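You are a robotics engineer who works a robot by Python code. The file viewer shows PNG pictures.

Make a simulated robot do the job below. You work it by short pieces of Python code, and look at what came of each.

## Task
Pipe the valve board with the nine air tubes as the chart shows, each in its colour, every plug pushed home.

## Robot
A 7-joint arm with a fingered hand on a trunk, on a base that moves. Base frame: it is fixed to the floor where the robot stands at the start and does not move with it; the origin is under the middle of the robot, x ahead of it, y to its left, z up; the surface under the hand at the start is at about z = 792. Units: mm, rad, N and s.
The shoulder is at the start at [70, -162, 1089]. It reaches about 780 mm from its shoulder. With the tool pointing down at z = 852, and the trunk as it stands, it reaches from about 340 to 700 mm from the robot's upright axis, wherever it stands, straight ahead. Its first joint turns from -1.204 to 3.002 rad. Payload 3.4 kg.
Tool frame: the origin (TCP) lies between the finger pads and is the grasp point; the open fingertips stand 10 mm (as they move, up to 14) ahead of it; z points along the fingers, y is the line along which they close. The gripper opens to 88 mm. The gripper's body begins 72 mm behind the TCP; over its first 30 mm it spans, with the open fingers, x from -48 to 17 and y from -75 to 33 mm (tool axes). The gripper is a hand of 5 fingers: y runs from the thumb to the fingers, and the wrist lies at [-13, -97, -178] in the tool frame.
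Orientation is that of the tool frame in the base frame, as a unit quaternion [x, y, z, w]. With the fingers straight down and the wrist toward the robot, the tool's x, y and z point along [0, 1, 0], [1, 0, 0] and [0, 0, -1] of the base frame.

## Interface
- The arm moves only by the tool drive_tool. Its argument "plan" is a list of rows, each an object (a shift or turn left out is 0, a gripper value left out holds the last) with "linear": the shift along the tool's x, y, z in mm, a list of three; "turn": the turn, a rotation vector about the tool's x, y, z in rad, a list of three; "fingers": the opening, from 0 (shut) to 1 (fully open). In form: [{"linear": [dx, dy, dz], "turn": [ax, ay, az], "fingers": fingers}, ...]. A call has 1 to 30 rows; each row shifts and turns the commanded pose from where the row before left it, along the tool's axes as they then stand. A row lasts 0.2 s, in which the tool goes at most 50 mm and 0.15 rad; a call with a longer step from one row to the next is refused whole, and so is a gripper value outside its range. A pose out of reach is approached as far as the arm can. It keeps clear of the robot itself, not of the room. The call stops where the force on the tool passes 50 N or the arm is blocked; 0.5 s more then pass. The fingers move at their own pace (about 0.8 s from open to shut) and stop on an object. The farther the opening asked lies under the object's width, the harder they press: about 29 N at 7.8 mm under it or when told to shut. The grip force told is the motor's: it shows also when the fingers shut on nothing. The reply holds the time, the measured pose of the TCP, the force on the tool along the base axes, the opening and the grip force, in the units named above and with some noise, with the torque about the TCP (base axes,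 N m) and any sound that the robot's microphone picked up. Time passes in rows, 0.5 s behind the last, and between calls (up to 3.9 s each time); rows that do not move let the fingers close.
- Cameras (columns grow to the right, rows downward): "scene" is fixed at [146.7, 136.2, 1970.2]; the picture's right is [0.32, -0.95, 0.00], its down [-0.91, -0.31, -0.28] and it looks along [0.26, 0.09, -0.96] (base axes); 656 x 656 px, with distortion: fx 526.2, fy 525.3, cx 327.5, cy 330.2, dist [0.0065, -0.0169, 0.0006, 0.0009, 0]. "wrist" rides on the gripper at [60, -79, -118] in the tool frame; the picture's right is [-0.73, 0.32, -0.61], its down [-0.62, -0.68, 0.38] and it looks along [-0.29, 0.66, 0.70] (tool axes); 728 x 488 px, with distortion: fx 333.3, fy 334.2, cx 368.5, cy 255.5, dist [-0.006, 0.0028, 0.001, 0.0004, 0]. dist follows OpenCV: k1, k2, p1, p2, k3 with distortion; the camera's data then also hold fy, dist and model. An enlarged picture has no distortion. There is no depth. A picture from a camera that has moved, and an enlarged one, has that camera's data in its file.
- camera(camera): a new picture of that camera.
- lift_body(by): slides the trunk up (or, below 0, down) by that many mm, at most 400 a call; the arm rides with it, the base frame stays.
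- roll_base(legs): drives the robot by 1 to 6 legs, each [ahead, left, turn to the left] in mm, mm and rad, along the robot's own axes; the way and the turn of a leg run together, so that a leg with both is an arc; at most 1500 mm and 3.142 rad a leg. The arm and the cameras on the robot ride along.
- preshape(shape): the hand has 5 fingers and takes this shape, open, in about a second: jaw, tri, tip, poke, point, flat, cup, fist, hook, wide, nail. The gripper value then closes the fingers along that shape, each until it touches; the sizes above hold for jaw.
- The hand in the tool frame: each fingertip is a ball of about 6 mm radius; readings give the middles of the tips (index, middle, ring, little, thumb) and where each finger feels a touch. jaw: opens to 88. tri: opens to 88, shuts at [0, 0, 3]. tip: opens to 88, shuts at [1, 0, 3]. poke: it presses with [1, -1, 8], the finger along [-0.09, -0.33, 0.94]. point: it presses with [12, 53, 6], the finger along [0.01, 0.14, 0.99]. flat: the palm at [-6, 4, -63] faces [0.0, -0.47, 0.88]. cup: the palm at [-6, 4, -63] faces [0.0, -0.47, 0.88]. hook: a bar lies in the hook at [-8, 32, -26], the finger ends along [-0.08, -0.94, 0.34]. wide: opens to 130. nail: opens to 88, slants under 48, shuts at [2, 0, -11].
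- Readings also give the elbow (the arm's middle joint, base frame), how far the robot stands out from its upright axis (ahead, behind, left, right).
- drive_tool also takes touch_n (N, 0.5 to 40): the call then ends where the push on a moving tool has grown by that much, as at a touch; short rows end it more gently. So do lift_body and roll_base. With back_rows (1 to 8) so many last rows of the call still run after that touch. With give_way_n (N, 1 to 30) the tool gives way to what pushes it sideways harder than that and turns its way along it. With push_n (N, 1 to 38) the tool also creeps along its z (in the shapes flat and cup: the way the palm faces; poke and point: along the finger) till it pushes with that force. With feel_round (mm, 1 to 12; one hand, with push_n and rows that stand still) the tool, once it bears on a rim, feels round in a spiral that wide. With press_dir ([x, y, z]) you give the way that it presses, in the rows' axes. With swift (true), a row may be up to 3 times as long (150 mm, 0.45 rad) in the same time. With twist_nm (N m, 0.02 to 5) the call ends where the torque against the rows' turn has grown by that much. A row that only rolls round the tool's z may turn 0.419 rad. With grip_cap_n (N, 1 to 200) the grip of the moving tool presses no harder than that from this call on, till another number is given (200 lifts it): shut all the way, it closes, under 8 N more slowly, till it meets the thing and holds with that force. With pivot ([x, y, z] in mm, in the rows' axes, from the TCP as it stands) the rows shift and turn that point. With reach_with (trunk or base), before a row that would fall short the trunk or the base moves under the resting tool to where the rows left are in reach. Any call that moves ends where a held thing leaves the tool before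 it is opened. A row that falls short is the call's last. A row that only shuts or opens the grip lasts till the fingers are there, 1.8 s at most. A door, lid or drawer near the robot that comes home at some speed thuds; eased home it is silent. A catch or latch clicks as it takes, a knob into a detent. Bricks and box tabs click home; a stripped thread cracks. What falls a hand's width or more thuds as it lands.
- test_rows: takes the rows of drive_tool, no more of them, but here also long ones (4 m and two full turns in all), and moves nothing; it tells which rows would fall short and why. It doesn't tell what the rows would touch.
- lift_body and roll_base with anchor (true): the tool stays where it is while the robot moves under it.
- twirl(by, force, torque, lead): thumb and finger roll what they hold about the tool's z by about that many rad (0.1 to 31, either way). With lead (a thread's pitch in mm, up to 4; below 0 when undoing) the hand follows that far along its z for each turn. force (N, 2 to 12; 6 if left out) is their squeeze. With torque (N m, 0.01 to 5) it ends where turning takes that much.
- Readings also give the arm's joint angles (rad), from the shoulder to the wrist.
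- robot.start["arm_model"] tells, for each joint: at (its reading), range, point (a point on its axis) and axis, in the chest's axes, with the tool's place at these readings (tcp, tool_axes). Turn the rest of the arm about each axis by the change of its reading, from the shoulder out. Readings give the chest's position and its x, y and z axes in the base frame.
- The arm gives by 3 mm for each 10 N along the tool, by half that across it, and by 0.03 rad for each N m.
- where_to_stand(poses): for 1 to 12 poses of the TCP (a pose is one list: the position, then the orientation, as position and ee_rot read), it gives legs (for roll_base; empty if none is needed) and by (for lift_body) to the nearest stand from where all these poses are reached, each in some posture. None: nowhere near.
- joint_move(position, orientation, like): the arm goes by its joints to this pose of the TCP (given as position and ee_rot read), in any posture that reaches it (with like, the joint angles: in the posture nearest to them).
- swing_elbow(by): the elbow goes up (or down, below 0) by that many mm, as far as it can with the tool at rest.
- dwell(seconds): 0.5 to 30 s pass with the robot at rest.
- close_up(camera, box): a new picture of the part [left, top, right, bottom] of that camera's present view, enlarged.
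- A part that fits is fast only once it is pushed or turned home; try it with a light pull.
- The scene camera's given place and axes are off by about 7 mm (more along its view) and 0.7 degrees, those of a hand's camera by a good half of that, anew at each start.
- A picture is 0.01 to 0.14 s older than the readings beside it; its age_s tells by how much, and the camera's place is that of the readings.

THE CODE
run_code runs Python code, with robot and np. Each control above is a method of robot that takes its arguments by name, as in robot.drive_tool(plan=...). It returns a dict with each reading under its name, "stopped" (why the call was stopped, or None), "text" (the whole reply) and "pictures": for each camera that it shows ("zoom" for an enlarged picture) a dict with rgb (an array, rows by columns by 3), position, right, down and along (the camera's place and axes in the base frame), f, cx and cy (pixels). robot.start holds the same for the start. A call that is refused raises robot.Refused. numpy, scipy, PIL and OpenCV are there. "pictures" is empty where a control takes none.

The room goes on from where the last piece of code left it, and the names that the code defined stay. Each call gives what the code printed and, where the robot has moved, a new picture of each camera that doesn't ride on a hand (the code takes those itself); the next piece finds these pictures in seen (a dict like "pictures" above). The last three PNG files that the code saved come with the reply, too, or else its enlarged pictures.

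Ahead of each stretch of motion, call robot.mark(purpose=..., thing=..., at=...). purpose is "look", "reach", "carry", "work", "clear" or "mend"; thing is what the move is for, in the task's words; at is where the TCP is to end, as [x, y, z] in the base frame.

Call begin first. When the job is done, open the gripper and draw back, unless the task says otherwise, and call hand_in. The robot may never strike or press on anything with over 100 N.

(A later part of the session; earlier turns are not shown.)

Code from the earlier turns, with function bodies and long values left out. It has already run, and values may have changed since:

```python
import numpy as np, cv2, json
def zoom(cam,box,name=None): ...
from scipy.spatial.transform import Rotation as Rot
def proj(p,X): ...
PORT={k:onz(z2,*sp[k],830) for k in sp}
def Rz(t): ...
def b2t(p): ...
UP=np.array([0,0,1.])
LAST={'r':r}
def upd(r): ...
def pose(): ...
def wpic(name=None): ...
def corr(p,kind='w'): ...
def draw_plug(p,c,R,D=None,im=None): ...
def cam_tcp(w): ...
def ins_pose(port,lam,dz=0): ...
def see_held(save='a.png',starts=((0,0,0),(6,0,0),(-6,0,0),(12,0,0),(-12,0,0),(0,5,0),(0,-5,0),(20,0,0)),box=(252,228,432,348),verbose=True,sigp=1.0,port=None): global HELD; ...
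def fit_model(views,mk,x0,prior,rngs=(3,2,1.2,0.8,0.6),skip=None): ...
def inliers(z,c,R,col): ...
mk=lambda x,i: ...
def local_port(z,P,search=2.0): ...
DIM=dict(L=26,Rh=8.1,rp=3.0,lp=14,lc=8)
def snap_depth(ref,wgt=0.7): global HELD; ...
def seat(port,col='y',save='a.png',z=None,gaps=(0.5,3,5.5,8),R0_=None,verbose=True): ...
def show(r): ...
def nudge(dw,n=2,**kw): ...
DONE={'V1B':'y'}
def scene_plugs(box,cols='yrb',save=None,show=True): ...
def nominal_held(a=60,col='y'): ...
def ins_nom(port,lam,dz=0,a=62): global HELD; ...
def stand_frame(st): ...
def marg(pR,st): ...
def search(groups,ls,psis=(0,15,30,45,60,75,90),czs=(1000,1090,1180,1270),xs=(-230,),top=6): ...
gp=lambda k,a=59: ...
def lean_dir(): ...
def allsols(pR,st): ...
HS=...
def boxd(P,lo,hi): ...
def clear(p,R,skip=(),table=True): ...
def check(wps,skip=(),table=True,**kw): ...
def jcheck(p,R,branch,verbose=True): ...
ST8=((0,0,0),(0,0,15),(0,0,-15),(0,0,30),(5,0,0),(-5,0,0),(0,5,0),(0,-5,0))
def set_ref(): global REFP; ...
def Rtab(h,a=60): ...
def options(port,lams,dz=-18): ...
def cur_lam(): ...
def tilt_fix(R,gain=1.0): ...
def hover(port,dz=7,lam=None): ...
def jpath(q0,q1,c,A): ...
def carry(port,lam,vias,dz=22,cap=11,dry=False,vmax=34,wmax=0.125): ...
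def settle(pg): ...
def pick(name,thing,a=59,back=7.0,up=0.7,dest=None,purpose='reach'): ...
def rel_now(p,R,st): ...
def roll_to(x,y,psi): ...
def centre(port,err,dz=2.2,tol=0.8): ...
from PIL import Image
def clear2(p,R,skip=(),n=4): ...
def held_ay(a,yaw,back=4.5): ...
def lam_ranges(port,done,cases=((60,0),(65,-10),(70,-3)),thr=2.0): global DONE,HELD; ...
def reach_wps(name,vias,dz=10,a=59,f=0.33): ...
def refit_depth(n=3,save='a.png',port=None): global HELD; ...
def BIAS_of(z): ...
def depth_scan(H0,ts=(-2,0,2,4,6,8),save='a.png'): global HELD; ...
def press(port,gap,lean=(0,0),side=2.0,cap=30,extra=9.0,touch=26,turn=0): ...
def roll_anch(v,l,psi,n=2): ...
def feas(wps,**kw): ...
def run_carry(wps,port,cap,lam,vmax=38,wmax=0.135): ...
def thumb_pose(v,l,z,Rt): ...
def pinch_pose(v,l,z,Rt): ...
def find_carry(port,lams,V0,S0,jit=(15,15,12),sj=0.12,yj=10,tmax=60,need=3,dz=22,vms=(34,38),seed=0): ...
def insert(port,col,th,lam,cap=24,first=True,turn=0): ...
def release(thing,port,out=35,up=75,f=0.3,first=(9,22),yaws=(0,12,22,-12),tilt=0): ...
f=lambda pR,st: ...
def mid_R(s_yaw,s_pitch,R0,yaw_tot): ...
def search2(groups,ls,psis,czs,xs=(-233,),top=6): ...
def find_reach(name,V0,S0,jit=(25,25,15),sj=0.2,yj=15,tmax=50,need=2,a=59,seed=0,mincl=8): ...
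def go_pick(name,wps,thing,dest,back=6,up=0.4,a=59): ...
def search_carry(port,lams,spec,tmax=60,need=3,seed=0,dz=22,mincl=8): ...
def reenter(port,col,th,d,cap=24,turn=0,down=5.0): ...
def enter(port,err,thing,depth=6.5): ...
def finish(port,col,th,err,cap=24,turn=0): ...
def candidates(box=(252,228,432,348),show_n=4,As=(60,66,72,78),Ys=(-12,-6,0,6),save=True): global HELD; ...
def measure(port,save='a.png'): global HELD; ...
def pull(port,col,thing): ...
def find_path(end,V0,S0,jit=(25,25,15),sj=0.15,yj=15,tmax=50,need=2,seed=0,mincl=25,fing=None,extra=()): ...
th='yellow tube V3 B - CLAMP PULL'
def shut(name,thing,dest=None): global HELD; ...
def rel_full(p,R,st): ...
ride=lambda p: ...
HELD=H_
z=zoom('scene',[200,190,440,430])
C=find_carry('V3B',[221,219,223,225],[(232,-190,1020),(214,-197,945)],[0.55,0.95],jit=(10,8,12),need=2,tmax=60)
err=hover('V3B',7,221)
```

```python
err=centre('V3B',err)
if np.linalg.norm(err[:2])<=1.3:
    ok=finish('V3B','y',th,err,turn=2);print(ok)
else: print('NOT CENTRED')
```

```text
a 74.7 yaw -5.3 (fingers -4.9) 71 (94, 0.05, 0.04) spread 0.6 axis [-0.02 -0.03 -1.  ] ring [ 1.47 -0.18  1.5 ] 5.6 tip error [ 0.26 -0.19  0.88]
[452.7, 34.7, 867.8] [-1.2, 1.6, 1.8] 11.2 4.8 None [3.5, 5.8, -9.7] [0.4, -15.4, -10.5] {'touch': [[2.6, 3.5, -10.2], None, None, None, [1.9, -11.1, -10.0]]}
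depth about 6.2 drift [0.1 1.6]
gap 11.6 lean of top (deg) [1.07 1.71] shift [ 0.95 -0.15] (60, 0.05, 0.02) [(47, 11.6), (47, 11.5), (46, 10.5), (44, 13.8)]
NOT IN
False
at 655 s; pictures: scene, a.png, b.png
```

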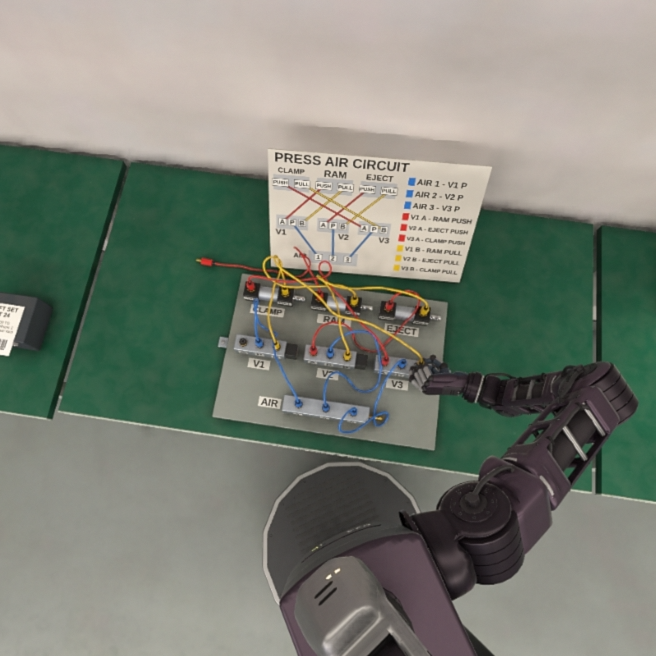

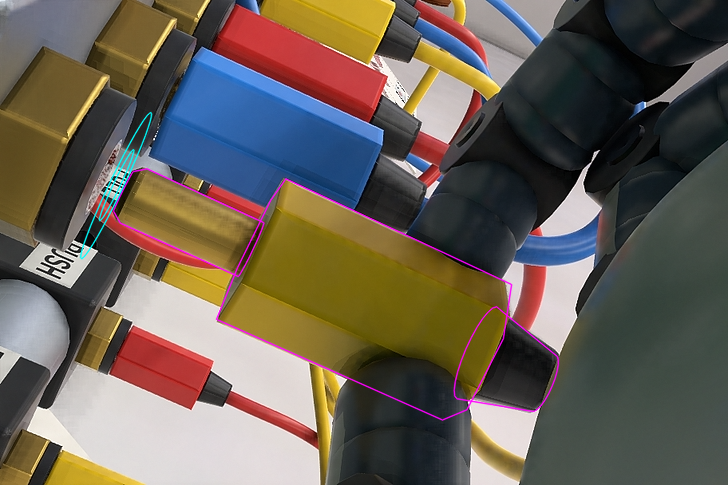

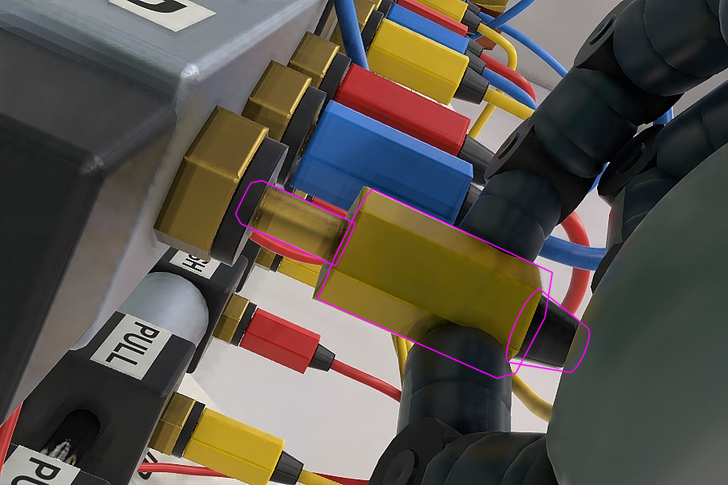

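```python
z=zoom('wrist',[252,228,432,348]);Image.fromarray(z['rgb']).save('a.png')
z=zoom('wrist',[250,245,340,305]);Image.fromarray(np.clip(z['rgb']*1.5,0,255).astype(np.uint8)).save('b.png')
show(LAST['r'])
```

```text
[452.7, 34.7, 867.8] [-1.2, 1.6, 1.8] 11.2 4.8 None [3.5, 5.8, -9.7] [0.4, -15.4, -10.5] {'touch': [[2.6, 3.5, -10.2], None, None, None, [1.9, -11.1, -10.0]]}
at 655 s; pictures: a.png, b.png
```

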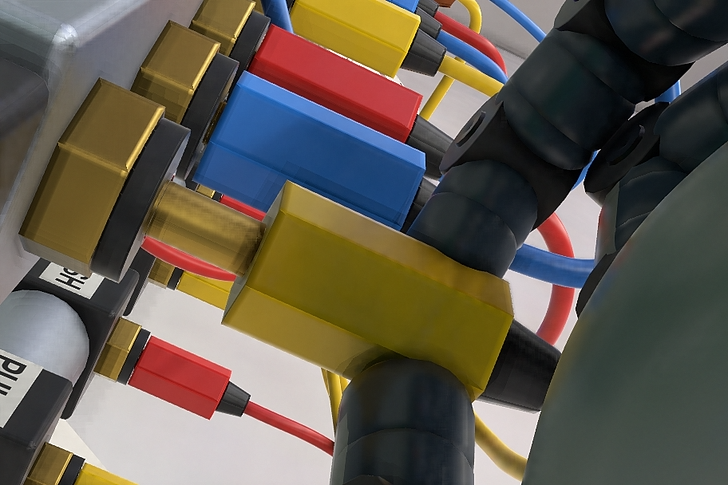

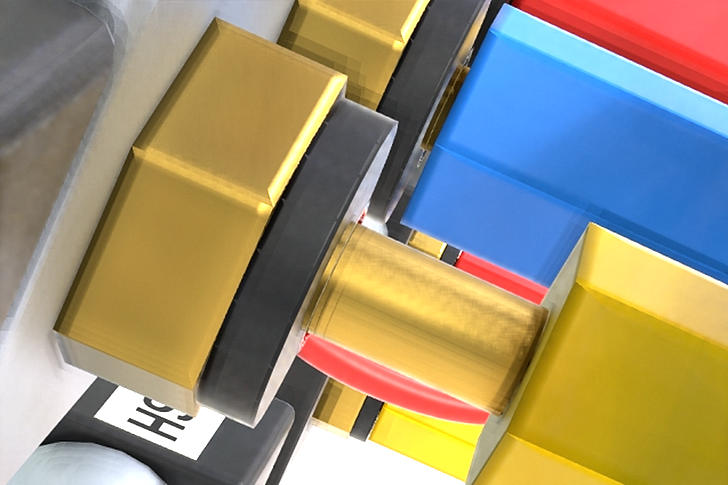

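```python
robot.mark(purpose='work',thing=th,at=(pose()[0]-UP*11).tolist())
r=press('V3B',11.0,0.85*np.array([0.5,1.0]),side=1.2,cap=26,extra=10,turn=2)
z=zoom('wrist',[272,238,392,318]);Image.fromarray(np.clip(z['rgb']*1.5,0,255).astype(np.uint8)).save('b.png')
if 'snap' in str(r.get('heard')): ok=pull('V3B','y',th)
else: seat('V3B','y');print('NO SNAP')
z=zoom('wrist',[272,238,392,318]);Image.fromarray(np.clip(z['rgb']*1.5,0,255).astype(np.uint8)).save('c.png')
```

```text
[453.4, 32.6, 852.6] [-1.4, -0.4, 22.3] 25.8 3.9 None [3.2, 7.4, -10.2] [-1.9, -11.3, -12.4] {'touch': [[2.5, 4.3, -10.0], None, None, None, [-1.0, -8.8, -11.9]], 'heard': 'snap'}
[454.9, 30.7, 857.7] [0.6, 0.1, -10.0] 26.1 3.3 None [3.0, 5.5, -11.1] [2.6, -13.3, -12.7] {'touch': [[3.4, 4.6, -10.2], None, None, None, [2.6, -10.0, -11.2]]}
gap -0.1 lean of top (deg) [3.55 1.18] shift [0.3  0.11] (47, 0.02, -0.09) [(46, -0.1), (45, -0.1), (42, -0.1), (35, 3.2)]
HOLDS
at 658 s; pictures: scene, b.png, a.png, c.png
```

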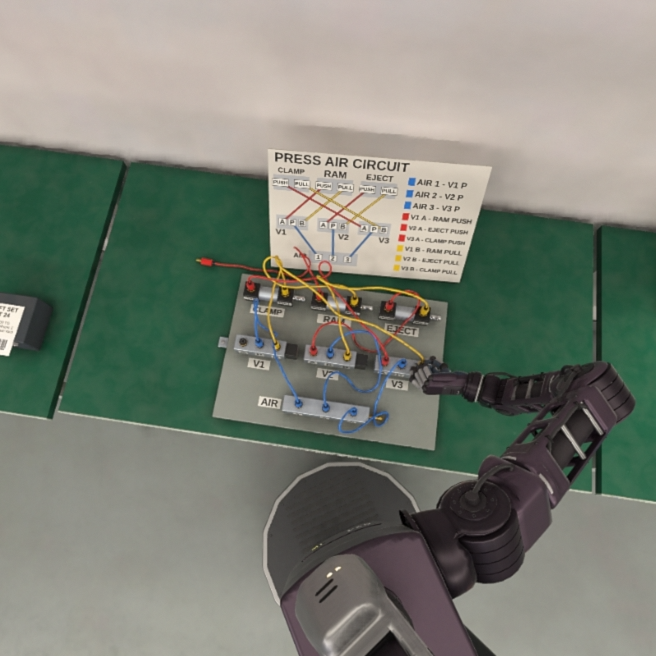

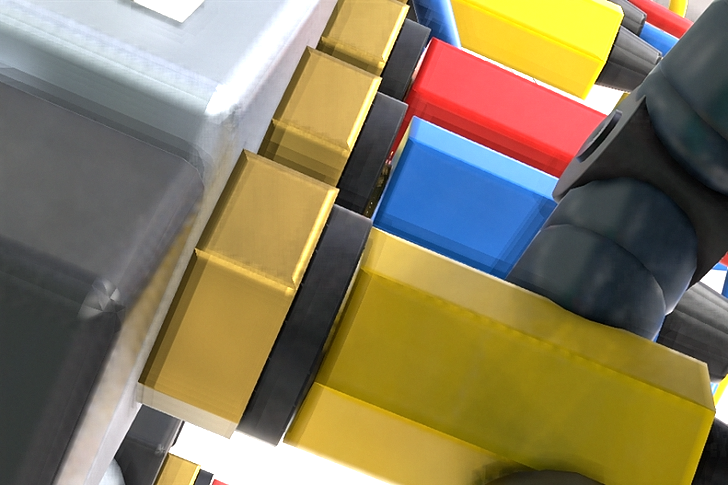

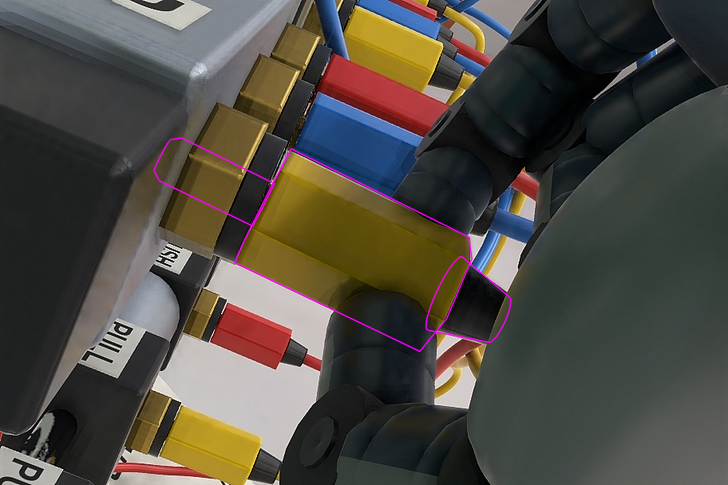

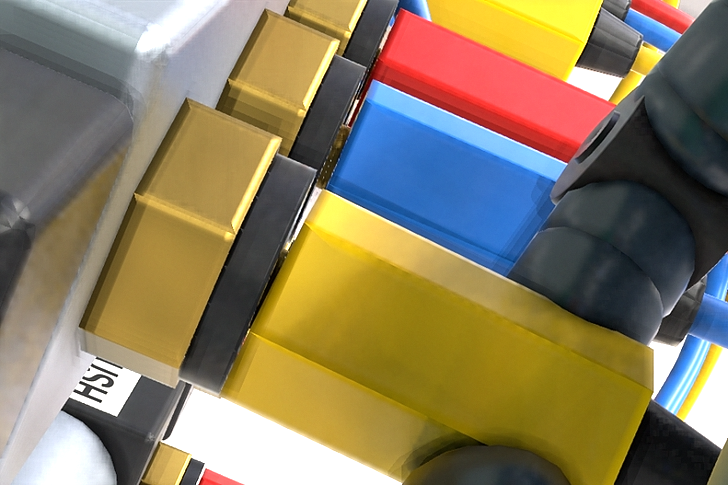

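```python
w=corr(wpic());print('cam',b2t(w['position']))
ims=[]
for k in ['V3B','V3P','V3A','EJECT_PULL','EJECT_PUSH','RAM_PULL','AIR3','AIR2','AIR1']:
    uv=proj(w,PORT[k]+[0,0,2])[0];d=(PORT[k]-w['position'])@w['along'];print(k,uv.round(),round(d))
    hw=max(12*333/d,14)
    try:
        z=zoom('wrist',[int(uv[0]-hw*1.49),int(uv[1]-hw),int(uv[0]+hw*1.49),int(uv[1]+hw)])
        im=np.clip(z['rgb']*1.4,0,255).astype(np.uint8)[:,120:608].copy();im=cv2.resize(im,(440,440),interpolation=cv2.INTER_AREA)
    except Exception as e: im=np.zeros((440,440,3),np.uint8);print(e)
    cv2.putText(im,k,(5,25),0,0.8,(255,0,255),2);ims.append(im)
Image.fromarray(np.vstack([np.hstack(ims[i:i+3]) for i in (0,3,6)])).save('a.png')
Image.fromarray(w['rgb']).save('b.png')
```

```text
cam [ 171.72 -336.03  839.03]
V3B [322. 287.] 139
V3P [330. 265.] 176
V3A [336. 251.] 213
EJECT_PULL [222. 517.] 164
492 is not a number from 0 to 488
EJECT_PUSH [267. 410.] 242
RAM_PULL [290. 355.] 321
AIR3 [406.  90.] 244
AIR2 [397. 109.] 303
AIR1 [392. 121.] 361
at 658 s; pictures: a.png, b.png
```

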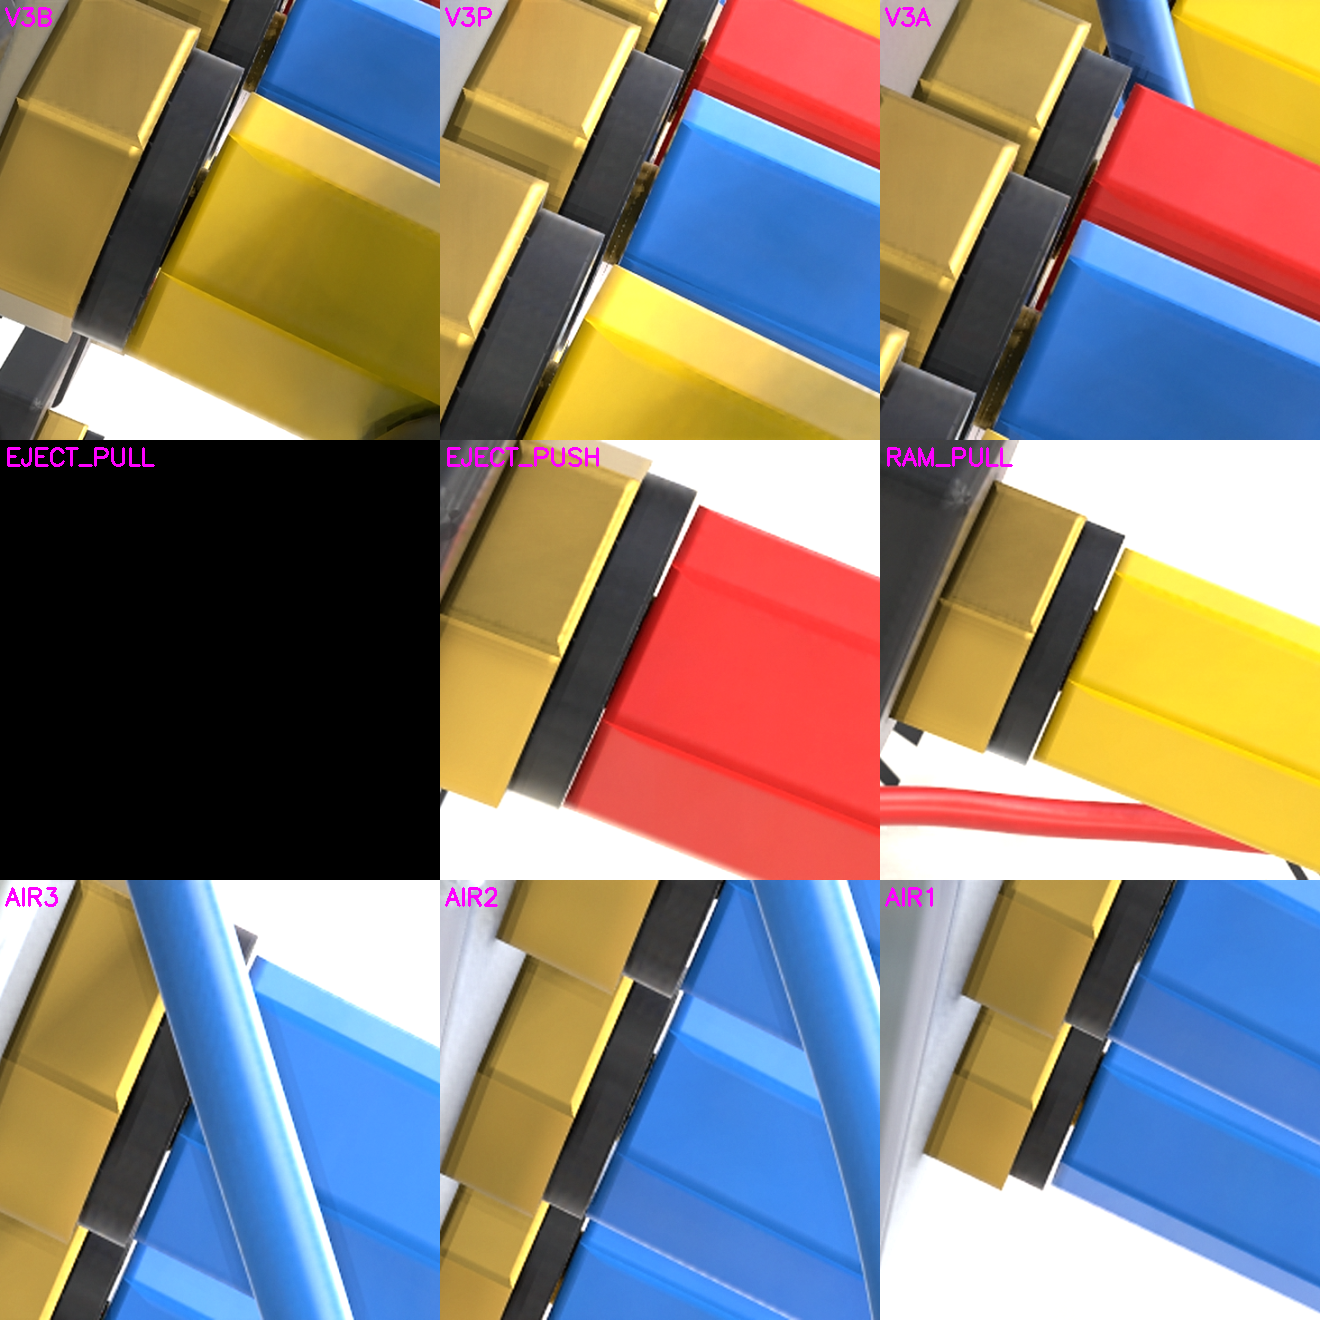

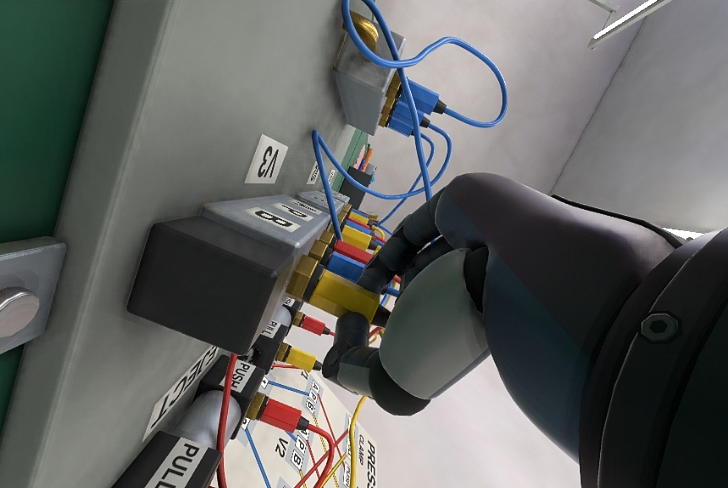

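```python
robot.mark(purpose='work',thing=th,at=(pose()[0]-UP*2.5).tolist())
r=nudge([0,0,-2.3],2)
z=zoom('wrist',[272,238,392,318]);Image.fromarray(np.clip(z['rgb']*1.5,0,255).astype(np.uint8)).save('c.png')
```

```text
[454.4, 30.8, 857.4] [-1.1, 1.0, -3.7] 25.7 3.2 None [3.1, 7.1, -9.5] [1.1, -12.8, -12.2] {'touch': [[2.4, 3.3, -10.2], None, None, None, [0.4, -9.7, -10.7]]}
at 659 s; pictures: scene, c.png
```

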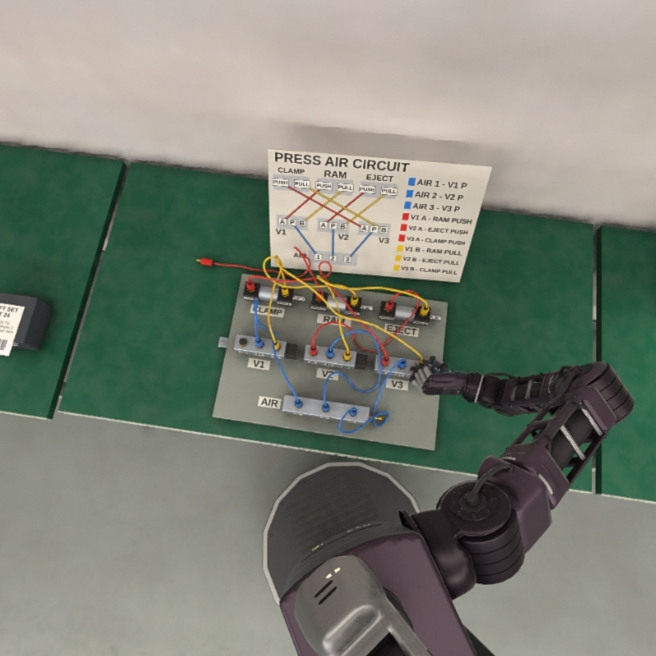

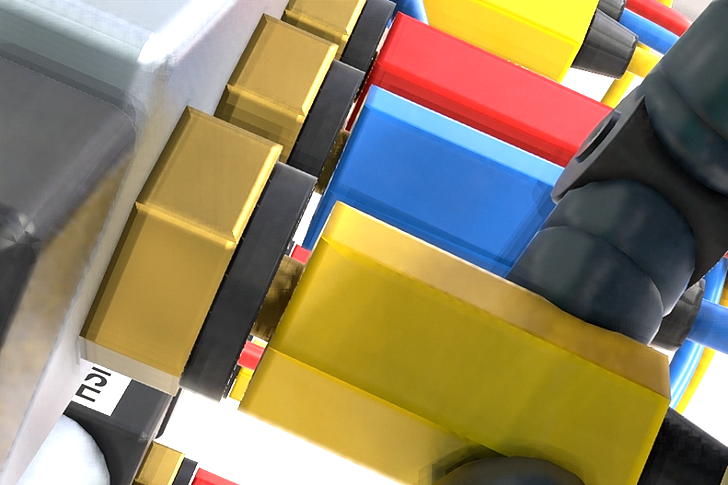

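```python
DONE.pop('V3P',None);DONE.pop('V3B',None)
for h_ in HS: print(h_[0],np.round(h_[1],1) if len(h_)>1 else '',h_[2:] )
H_,D_=HELD,DONE;DONE={k:'x' for k in PORT if k!='V1A'}
for a_ in (30,40,50,60,70):
    HELD=held_ay(a_,0,back=7)
    print(a_,[(lam,)+clear(*ins_pose('V3P',lam,-14),skip=('V3P',))[::2] for lam in (150,165,180,195,210,225,240,255,270,285)])
HELD,DONE=H_,D_
```

```text
itip [  2  18 -11] (6.5,)
ttip [  2 -19 -11] (7,)
iDIP [  3  27 -12] (7,)
iPIP [  5  37 -27] (8,)
iMCP [  8  28 -62] (10,)
tIP [  2 -32 -21] (9,)
tMCP [  4 -38 -47] (11,)
tbase [  4 -25 -80] (16,)
mDIP [ -8  -1 -28] (7.5,)
mPIP [ -9  20 -28] (8,)
rPIP [-22  15 -36] (8,)
lPIP [-34  10 -45] (8,)
palm [-14   5 -75] (30,)
palm2 [-14 -25 -95] (30,)
flange [ -13  -58 -127] (38,)
wrist [ -13  -97 -178] (50,)
cam [  61  -78 -121] (19,)
brk [  40  -72 -126] (10,)
30 [(150, -4.9, 'iPIP'), (165, -8.0, 'iPIP'), (180, -7.7, 'tIP'), (195, -8.4, 'tIP'), (210, -2.6, 'tIP'), (225, 4.4, 'tMCP'), (240, 8.7, 'tMCP'), (255, 15.9, 'tMCP'), (270, 20.2, 'palm'), (285, 19.4, 'iMCP')]
40 [(150, -6.4, 'iPIP'), (165, -8.0, 'iPIP'), (180, -7.0, 'iDIP'), (195, -9.0, 'tIP'), (210, -4.0, 'tIP'), (225, 0.3, 'tMCP'), (240, 4.0, 'tMCP'), (255, 11.8, 'tMCP'), (270, 14.6, 'palm'), (285, 13.8, 'iMCP')]
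50 [(150, -7.5, 'iPIP'), (165, -8.0, 'iPIP'), (180, -7.0, 'iDIP'), (195, -9.0, 'tIP'), (210, -5.1, 'tIP'), (225, -4.2, 'tMCP'), (240, -0.3, 'tMCP'), (255, 8.4, 'tMCP'), (270, 8.6, 'palm'), (285, 8.6, 'palm')]
60 [(150, -8.0, 'iPIP'), (165, -8.0, 'iPIP'), (180, -7.0, 'iDIP'), (195, -9.0, 'tIP'), (210, -6.3, 'tMCP'), (225, -9.1, 'tMCP'), (240, -3.2, 'tMCP'), (255, 3.4, 'palm'), (270, 1.3, 'palm'), (285, 1.2, 'palm')]
70 [(150, -8.0, 'iPIP'), (165, -8.0, 'iPIP'), (180, -7.0, 'iDIP'), (195, -9.0, 'tIP'), (210, -6.8, 'tIP'), (225, -8.5, 'tMCP'), (240, -3.4, 'tMCP'), (255, -2.3, 'palm'), (270, -5.8, 'palm'), (285, -6.0, 'palm')]
at 659 s; pictures: none, as the robot has not moved
```

```python
def pull(port,col,thing,Fp=4.8):
    "light pull in two small steps, never more than about 6.5 N"
    F=np.array(LAST['r']['force']);robot.mark(purpose='work',thing=thing,at=(pose()[0]+[0,0,4]).tolist())
    r=nudge([0.15*F[0],0.15*F[1],max(F[2]+1.0,0)*0.40],4)
    for i in range(3):
        if r['force'][2]<-3.8:break
        r=nudge([0,0,min(2.2,(r['force'][2]+Fp+0.4)*0.36)],2)
    ok=r['force'][2]<-3.5
    g,c,R=seat(port,col,gaps=(0,3))
    if ok and g<1.3:DONE[port]=col
    print('HOLDS' if port in DONE else 'NOT SURE');return port in DONE
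robot.mark(purpose='mend',thing=th,at=(pose()[0]+UP*7).tolist())
r=nudge([0,0,7.0],4)
g,c,R=seat('V3B','y',save='b.png',gaps=(5,7,9,12))
z=zoom('wrist',[252,228,432,348]);Image.fromarray(np.clip(z['rgb']*1.3,0,255).astype(np.uint8)).save('c.png')
```

```text
[453.8, 32.7, 865.0] [-1.7, 1.2, 0.0] 12.5 2.7 None [3.1, 7.1, -9.5] [-0.6, -13.4, -12.5] {'touch': [[3.1, 4.2, -10.1], None, None, None, [-1.0, -9.0, -12.3]]}
gap 9.6 lean of top (deg) [1.12 7.85] shift [ 0.68 -0.02] (65, 0.05, 0.01) [(52, 9.6), (51, 9.7), (51, 9.7), (51, 9.6)]
at 660 s; pictures: scene, b.png, c.png
```

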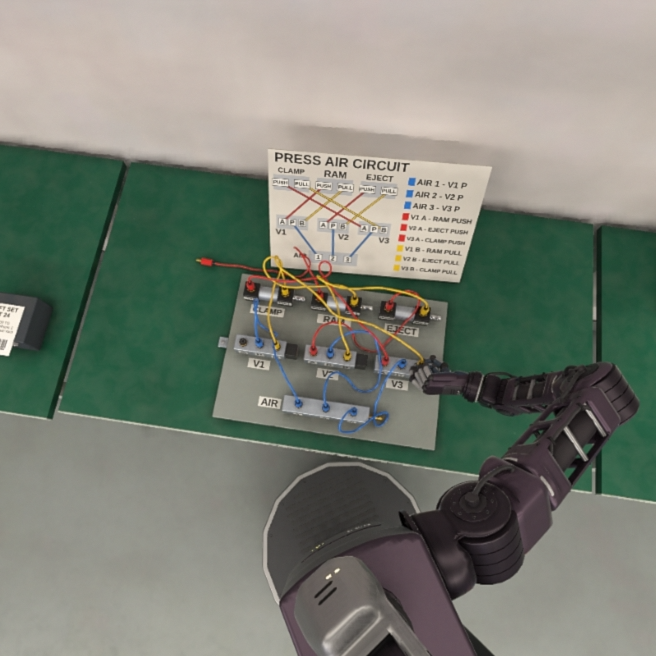

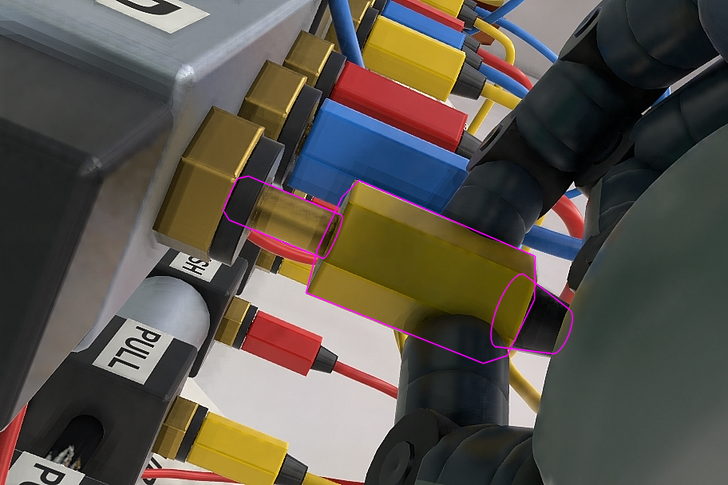

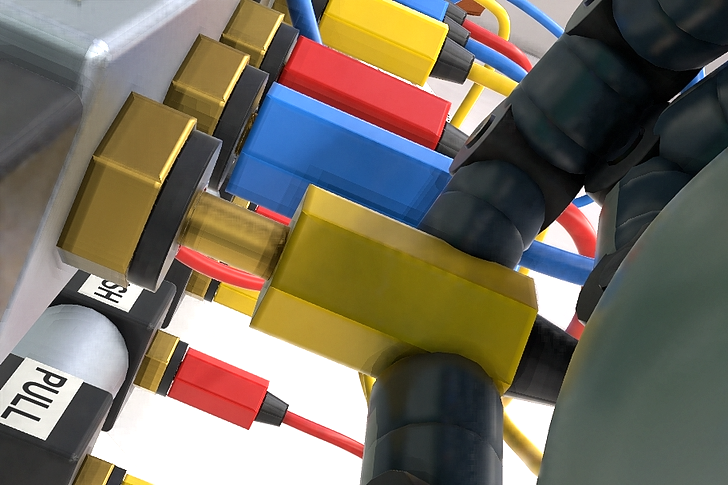

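```python
robot.mark(purpose='mend',thing=th,at=(pose()[0]-UP*10).tolist())
r=press('V3B',9.4,0.6*np.array([1.1,7.0]),side=1.2,cap=26,extra=10,turn=0)
z=zoom('wrist',[272,238,392,318]);Image.fromarray(np.clip(z['rgb']*1.5,0,255).astype(np.uint8)).save('b.png')
if 'snap' in str(r.get('heard')): ok=pull('V3B','y',th)
else: seat('V3B','y');print('NO SNAP')
z=zoom('wrist',[272,238,392,318]);Image.fromarray(np.clip(z['rgb']*1.5,0,255).astype(np.uint8)).save('c.png')
```

```text
[452.6, 30.7, 850.9] [-2.1, 4.8, 18.5] 26.1 3.4 None [3.5, 7.5, -9.1] [-4.5, -10.5, -12.6] {'touch': [[2.8, 5.1, -9.5], None, None, None, [-2.9, -6.8, -11.9]]}
gap -0.5 lean of top (deg) [-1.01 -3.09] shift [0.29 0.2 ] (44, 0.06, -0.11) [(34, -0.5), (34, -0.5), (27, -0.6), (27, -0.6)]
NO SNAP
at 662 s; pictures: scene, b.png, a.png, c.png
```

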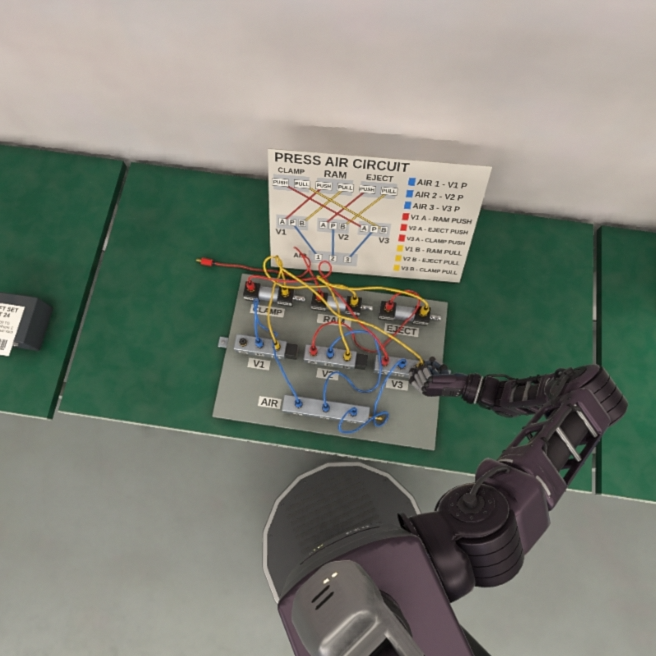

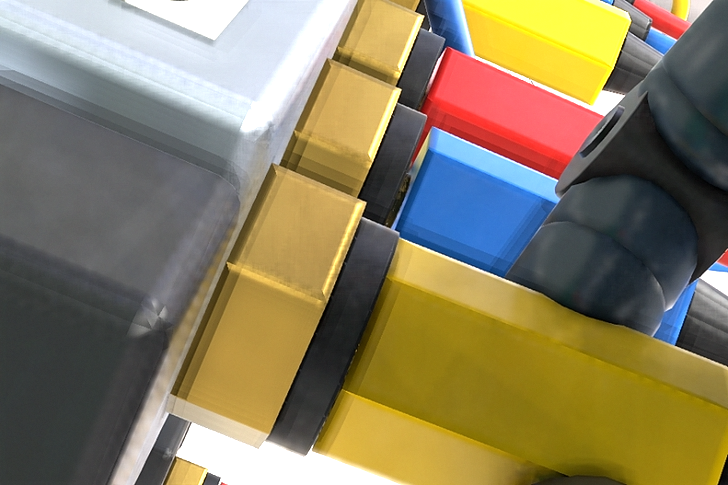

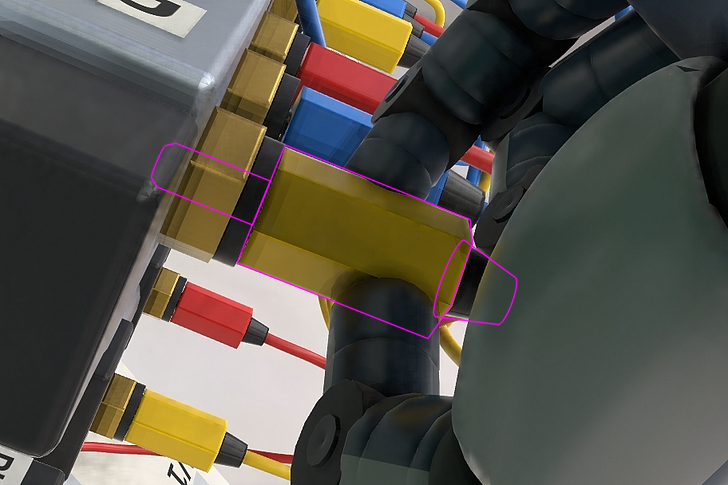

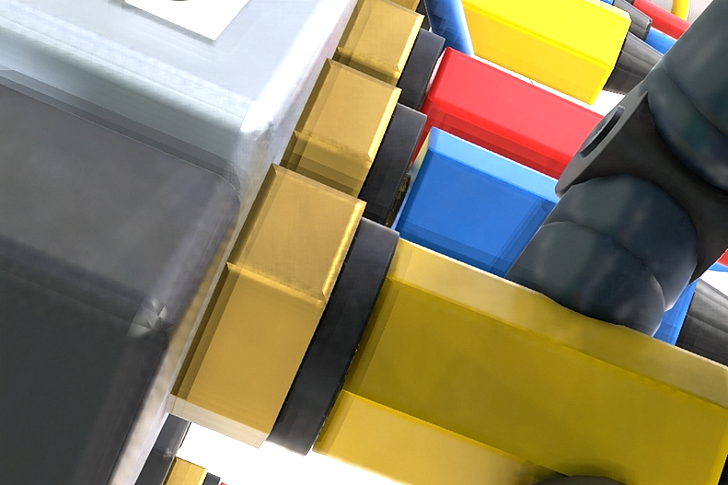

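```python
ok=pull('V3B','y',th,Fp=5.5)
z=zoom('wrist',[272,238,392,318]);Image.fromarray(np.clip(z['rgb']*1.5,0,255).astype(np.uint8)).save('c.png')
```

```text
[452.9, 31.6, 852.9] [-1.2, 3.7, 3.7] 26.2 3.2 None [3.5, 7.5, -9.1] [-1.2, -11.9, -12.3] {'touch': [[3.6, 4.7, -10.0], None, None, None, [-1.1, -9.1, -11.6]]}
[453.8, 29.9, 854.5] [-0.6, 4.5, -0.7] 26.3 3.0 None [3.5, 7.5, -9.1] [-1.2, -11.9, -12.3] {'touch': [[2.9, 5.4, -9.9], None, None, None, [-0.3, -8.8, -10.8]]}
[453.8, 29.6, 855.8] [-0.8, 3.5, -4.8] 25.7 3.0 None [3.5, 7.5, -9.1] [-0.4, -12.6, -12.3] {'touch': [[3.6, 4.3, -10.0], None, None, None, [0.1, -8.8, -11.3]]}
gap -1.2 lean of top (deg) [0.56 0.35] shift [ 0.98 -0.16] (44, 0.01, 0.01) [(42, -1.2), (40, -1.3), (30, -0.1), (28, -0.0)]
HOLDS
at 665 s; pictures: scene, a.png, c.png
```

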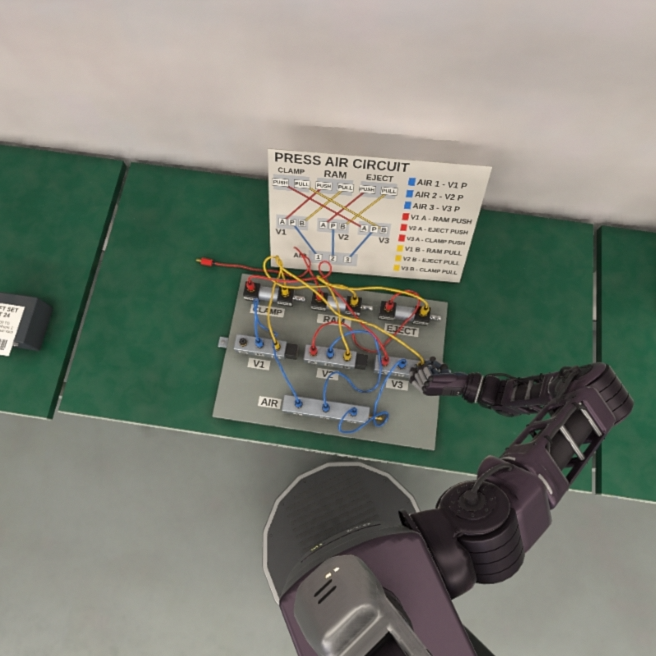

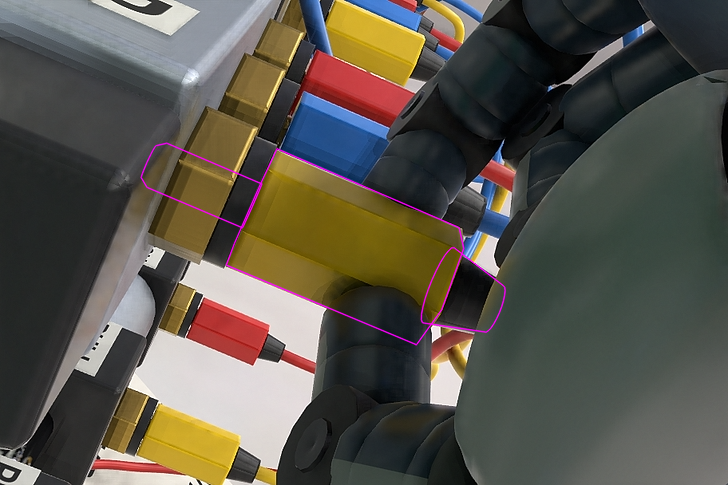

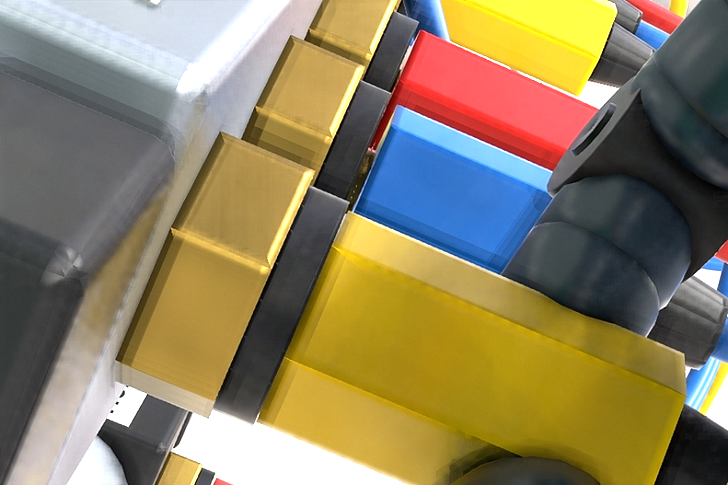

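```python
DONE.pop('V3B',None)
r=nudge([-0.2,1.3,0.7],2)
r=upd(robot.dwell(seconds=0.5));show(r)
z=zoom('wrist',[272,238,392,318]);Image.fromarray(np.clip(z['rgb']*1.5,0,255).astype(np.uint8)).save('c.png')
```

```text
[453.9, 29.8, 856.0] [0.0, 1.5, -5.8] 25.6 3.0 None [3.5, 7.5, -9.1] [-0.4, -12.6, -12.3] {'touch': [[3.0, 4.4, -10.7], None, None, None, [-0.2, -8.9, -10.7]]}
[452.9, 30.4, 855.5] [0.6, 0.5, -7.1] 25.8 3.0 None [3.5, 7.5, -9.1] [-0.4, -12.6, -12.3] {'mean force': [-0.43, 1.45, -6.5], 'touch': [[2.9, 4.3, -10.0], None, None, None, [-0.3, -8.7, -10.8]]}
at 666 s; pictures: scene, c.png
```

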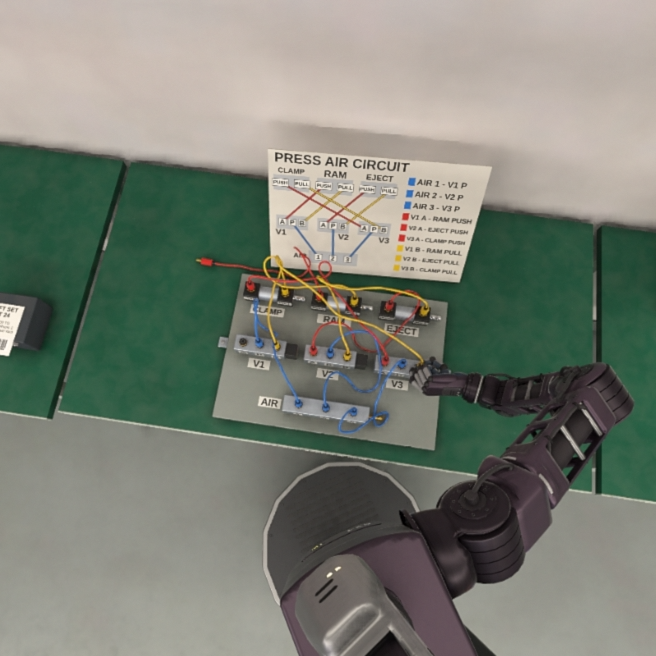

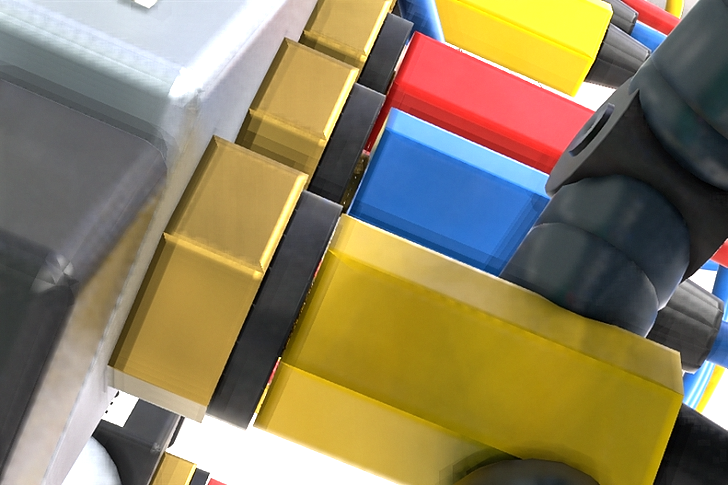

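```python
robot.mark(purpose='mend',thing=th,at=(pose()[0]+UP*21).tolist())
ims=[]
for d_ in (1.5,2,3):
    r=nudge([0,0.3,d_],2)
    z=zoom('wrist',[272,238,392,318]);ims.append(np.clip(z['rgb']*1.5,0,255).astype(np.uint8))
r=nudge([0,0,12.5],5)
SKEW=[]
z=see_held('a.png',starts=ST8,port='V3B');set_ref()
err=measure('V3B')
Image.fromarray(np.hstack([i[:,100:520] for i in ims])).save('c.png')
```

```text
[453.7, 31.5, 856.6] [-1.0, 1.3, -9.2] 26.4 2.8 None [3.5, 7.5, -9.1] [-1.5, -12.1, -12.1] {'touch': [[2.7, 5.3, -10.3], None, None, None, [-1.1, -9.1, -11.9]]}
[452.4, 32.4, 860.1] [-0.6, -0.4, -4.0] 26.2 2.7 None [3.5, 7.5, -9.1] [-1.9, -11.7, -12.5] {'touch': [[3.3, 4.0, -9.6], None, None, None, [-0.9, -9.1, -12.1]]}
[452.6, 31.2, 862.2] [-1.4, 1.5, -2.5] 25.7 2.8 None [3.5, 7.5, -9.1] [-1.9, -11.7, -12.5] {'touch': [[3.0, 4.5, -10.2], None, None, None, [-2.2, -9.5, -12.0]]}
[452.0, 31.3, 875.2] [-0.5, 0.2, 0.2] 11.2 2.8 None [4.4, 5.7, -9.5] [-5.0, -12.8, -13.4] {'touch': [[3.2, 3.8, -9.2], None, None, None, [-2.1, -9.3, -12.8]], 'heard': 'pop'}
held c [ 10.12  -6.36 -12.28] a 91.6 yaw -12.3 hexx [-0.11 -0.4  -0.91] tip [ 36.49 -12.09 -13.03] +- [0.13 0.4  0.74] (28, 0.12, 0.1) [13, 13, 12, 12, 12] | world axis [-0.13 -0.35 -0.93] tip-port [ -3.99 -13.02   6.4 ]
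pinch on axis [  2.01  -4.59 -12.05] behind centre 8.3
a 93.2 yaw -14.2 (fingers -26.9) 19 (36, 0.13, 0.06) spread 0.9 axis [-0.12 -0.39 -0.91] ring [-0.92  0.01 -0.09] 6.2 tip error [ -2.76 -14.02  11.1 ]
at 670 s; pictures: scene, a.png, c.png
```

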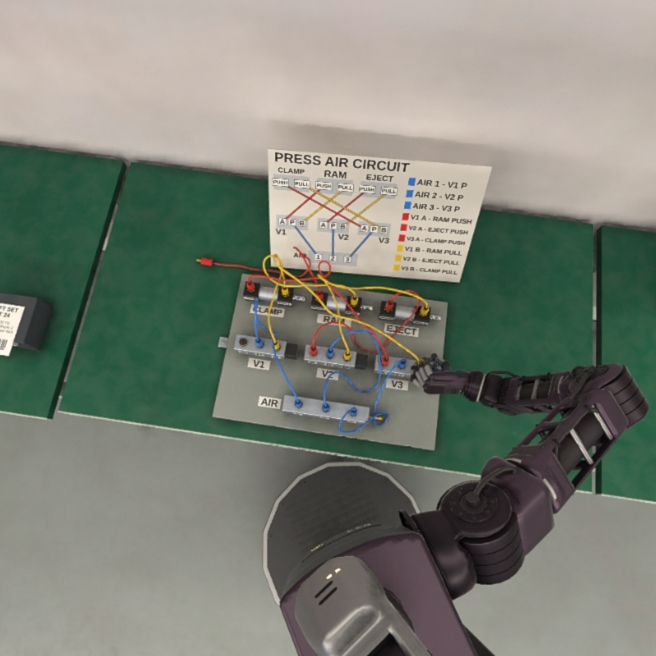

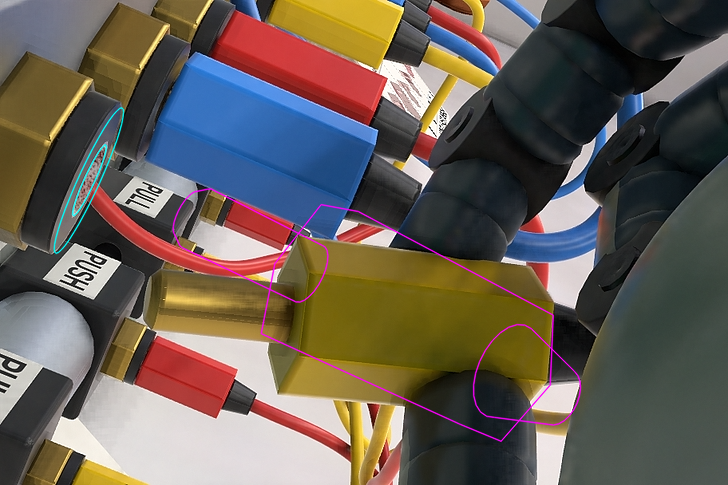

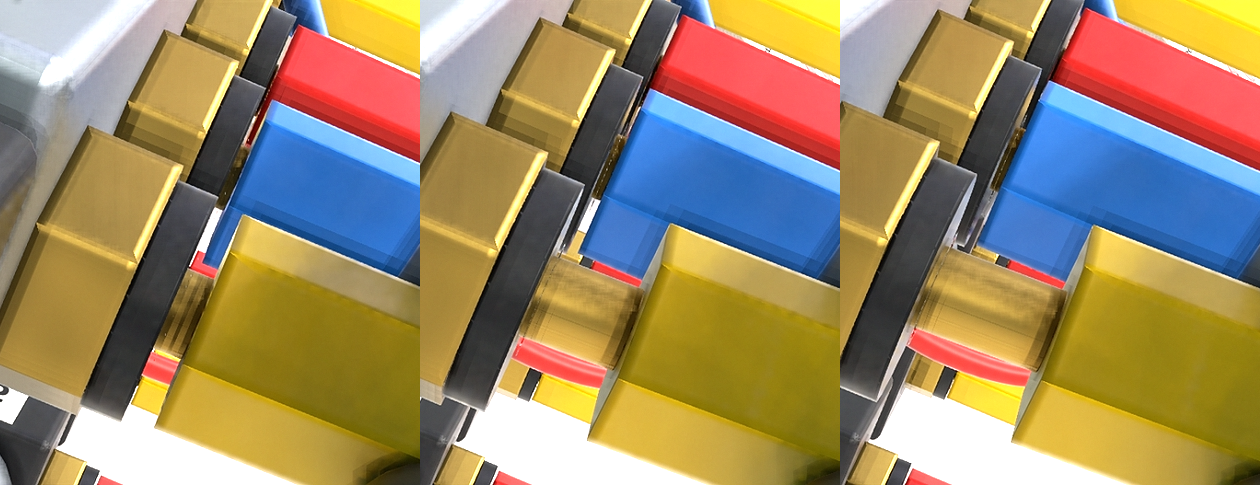

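```python
z0=zoom('wrist',[252,228,432,348]);p,R=cam_tcp(z0);z=corr(z0);res=[]
tp=np.array(LAST['r']['fingertips']);mid=(tp[0]+tp[4])/2;print(mid)
for a_ in (50,60,70,80):
  for yw in (-35,-27,-19,-10):
    for ro in (0,30):
        H=held_ay(a_,yw);d=H[1][:,2];cb=mid+np.array([0,0,-0.5])+d*7.5;Rb=H[1]@Rz(np.radians(ro))
        def mk(x,i): return p+R@(cb+x[:3]),R@Rot.from_rotvec(x[3:]).as_matrix()@Rb,DIM
        x,e=fit_model([(z,'y',0)],mk,np.zeros(6),lambda x:np.r_[x[:3]/2,x[3:]/0.3],(3,2,1.2,0.8,0.5))
        c,Rf,_=mk(x,0);Hh=(R.T@(c-p),R.T@Rf,'y');d=Hh[1][:,2]
        res.append((inliers(z,c,Rf,'y'),np.degrees(np.arctan2(d[0],d[2])),np.degrees(np.arcsin(d[1])),Hh,e[0],c,Rf))
res.sort(key=lambda t:-t[0])
for o in res[:8]:print(round(o[0]),'a %.1f yaw %.1f'%o[1:3],o[4],o[3][0],'tip',o[3][0]+27*o[3][1][:,2],'axis',o[6][:,2])
Image.fromarray(draw_plug(z,res[0][5],res[0][6])).save('a.png');Image.fromarray(wpic()['rgb']).save('b.png')
```

```text
[ -0.3   -3.55 -11.45]
64 a 68.2 yaw -21.3 (99, 0.08, 0.07) [ 4.02 -3.15 -8.82] tip [ 27.37 -12.95   0.53] axis [ 0.24 -0.16 -0.96]
63 a 68.4 yaw -21.7 (97, 0.08, 0.07) [ 4.13 -3.22 -9.1 ] tip [ 27.45 -13.19   0.15] axis [ 0.24 -0.16 -0.96]
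63 a 67.2 yaw -21.0 (96, 0.07, 0.11) [ 4.04 -3.06 -8.83] tip [ 27.26 -12.75   0.95] axis [ 0.24 -0.14 -0.96]
63 a 68.0 yaw -21.5 (97, 0.07, 0.08) [ 4.08 -3.15 -8.97] tip [ 27.38 -13.02   0.44] axis [ 0.24 -0.16 -0.96]
63 a 68.5 yaw -21.7 (96, 0.07, 0.07) [ 4.08 -3.16 -8.97] tip [ 27.43 -13.12   0.22] axis [ 0.24 -0.16 -0.96]
62 a 68.2 yaw -21.6 (96, 0.08, 0.09) [ 4.14 -3.24 -9.19] tip [ 27.44 -13.2    0.12] axis [ 0.24 -0.16 -0.96]
61 a 69.9 yaw -22.3 (96, 0.08, 0.03) [ 4.19 -3.43 -9.36] tip [ 27.66 -13.67  -0.79] axis [ 0.23 -0.19 -0.95]
60 a 70.4 yaw -22.4 (94, 0.07, 0.09) [ 4.12 -3.24 -8.91] tip [ 27.63 -13.52  -0.53] axis [ 0.23 -0.19 -0.95]
at 670 s; pictures: a.png, b.png
```

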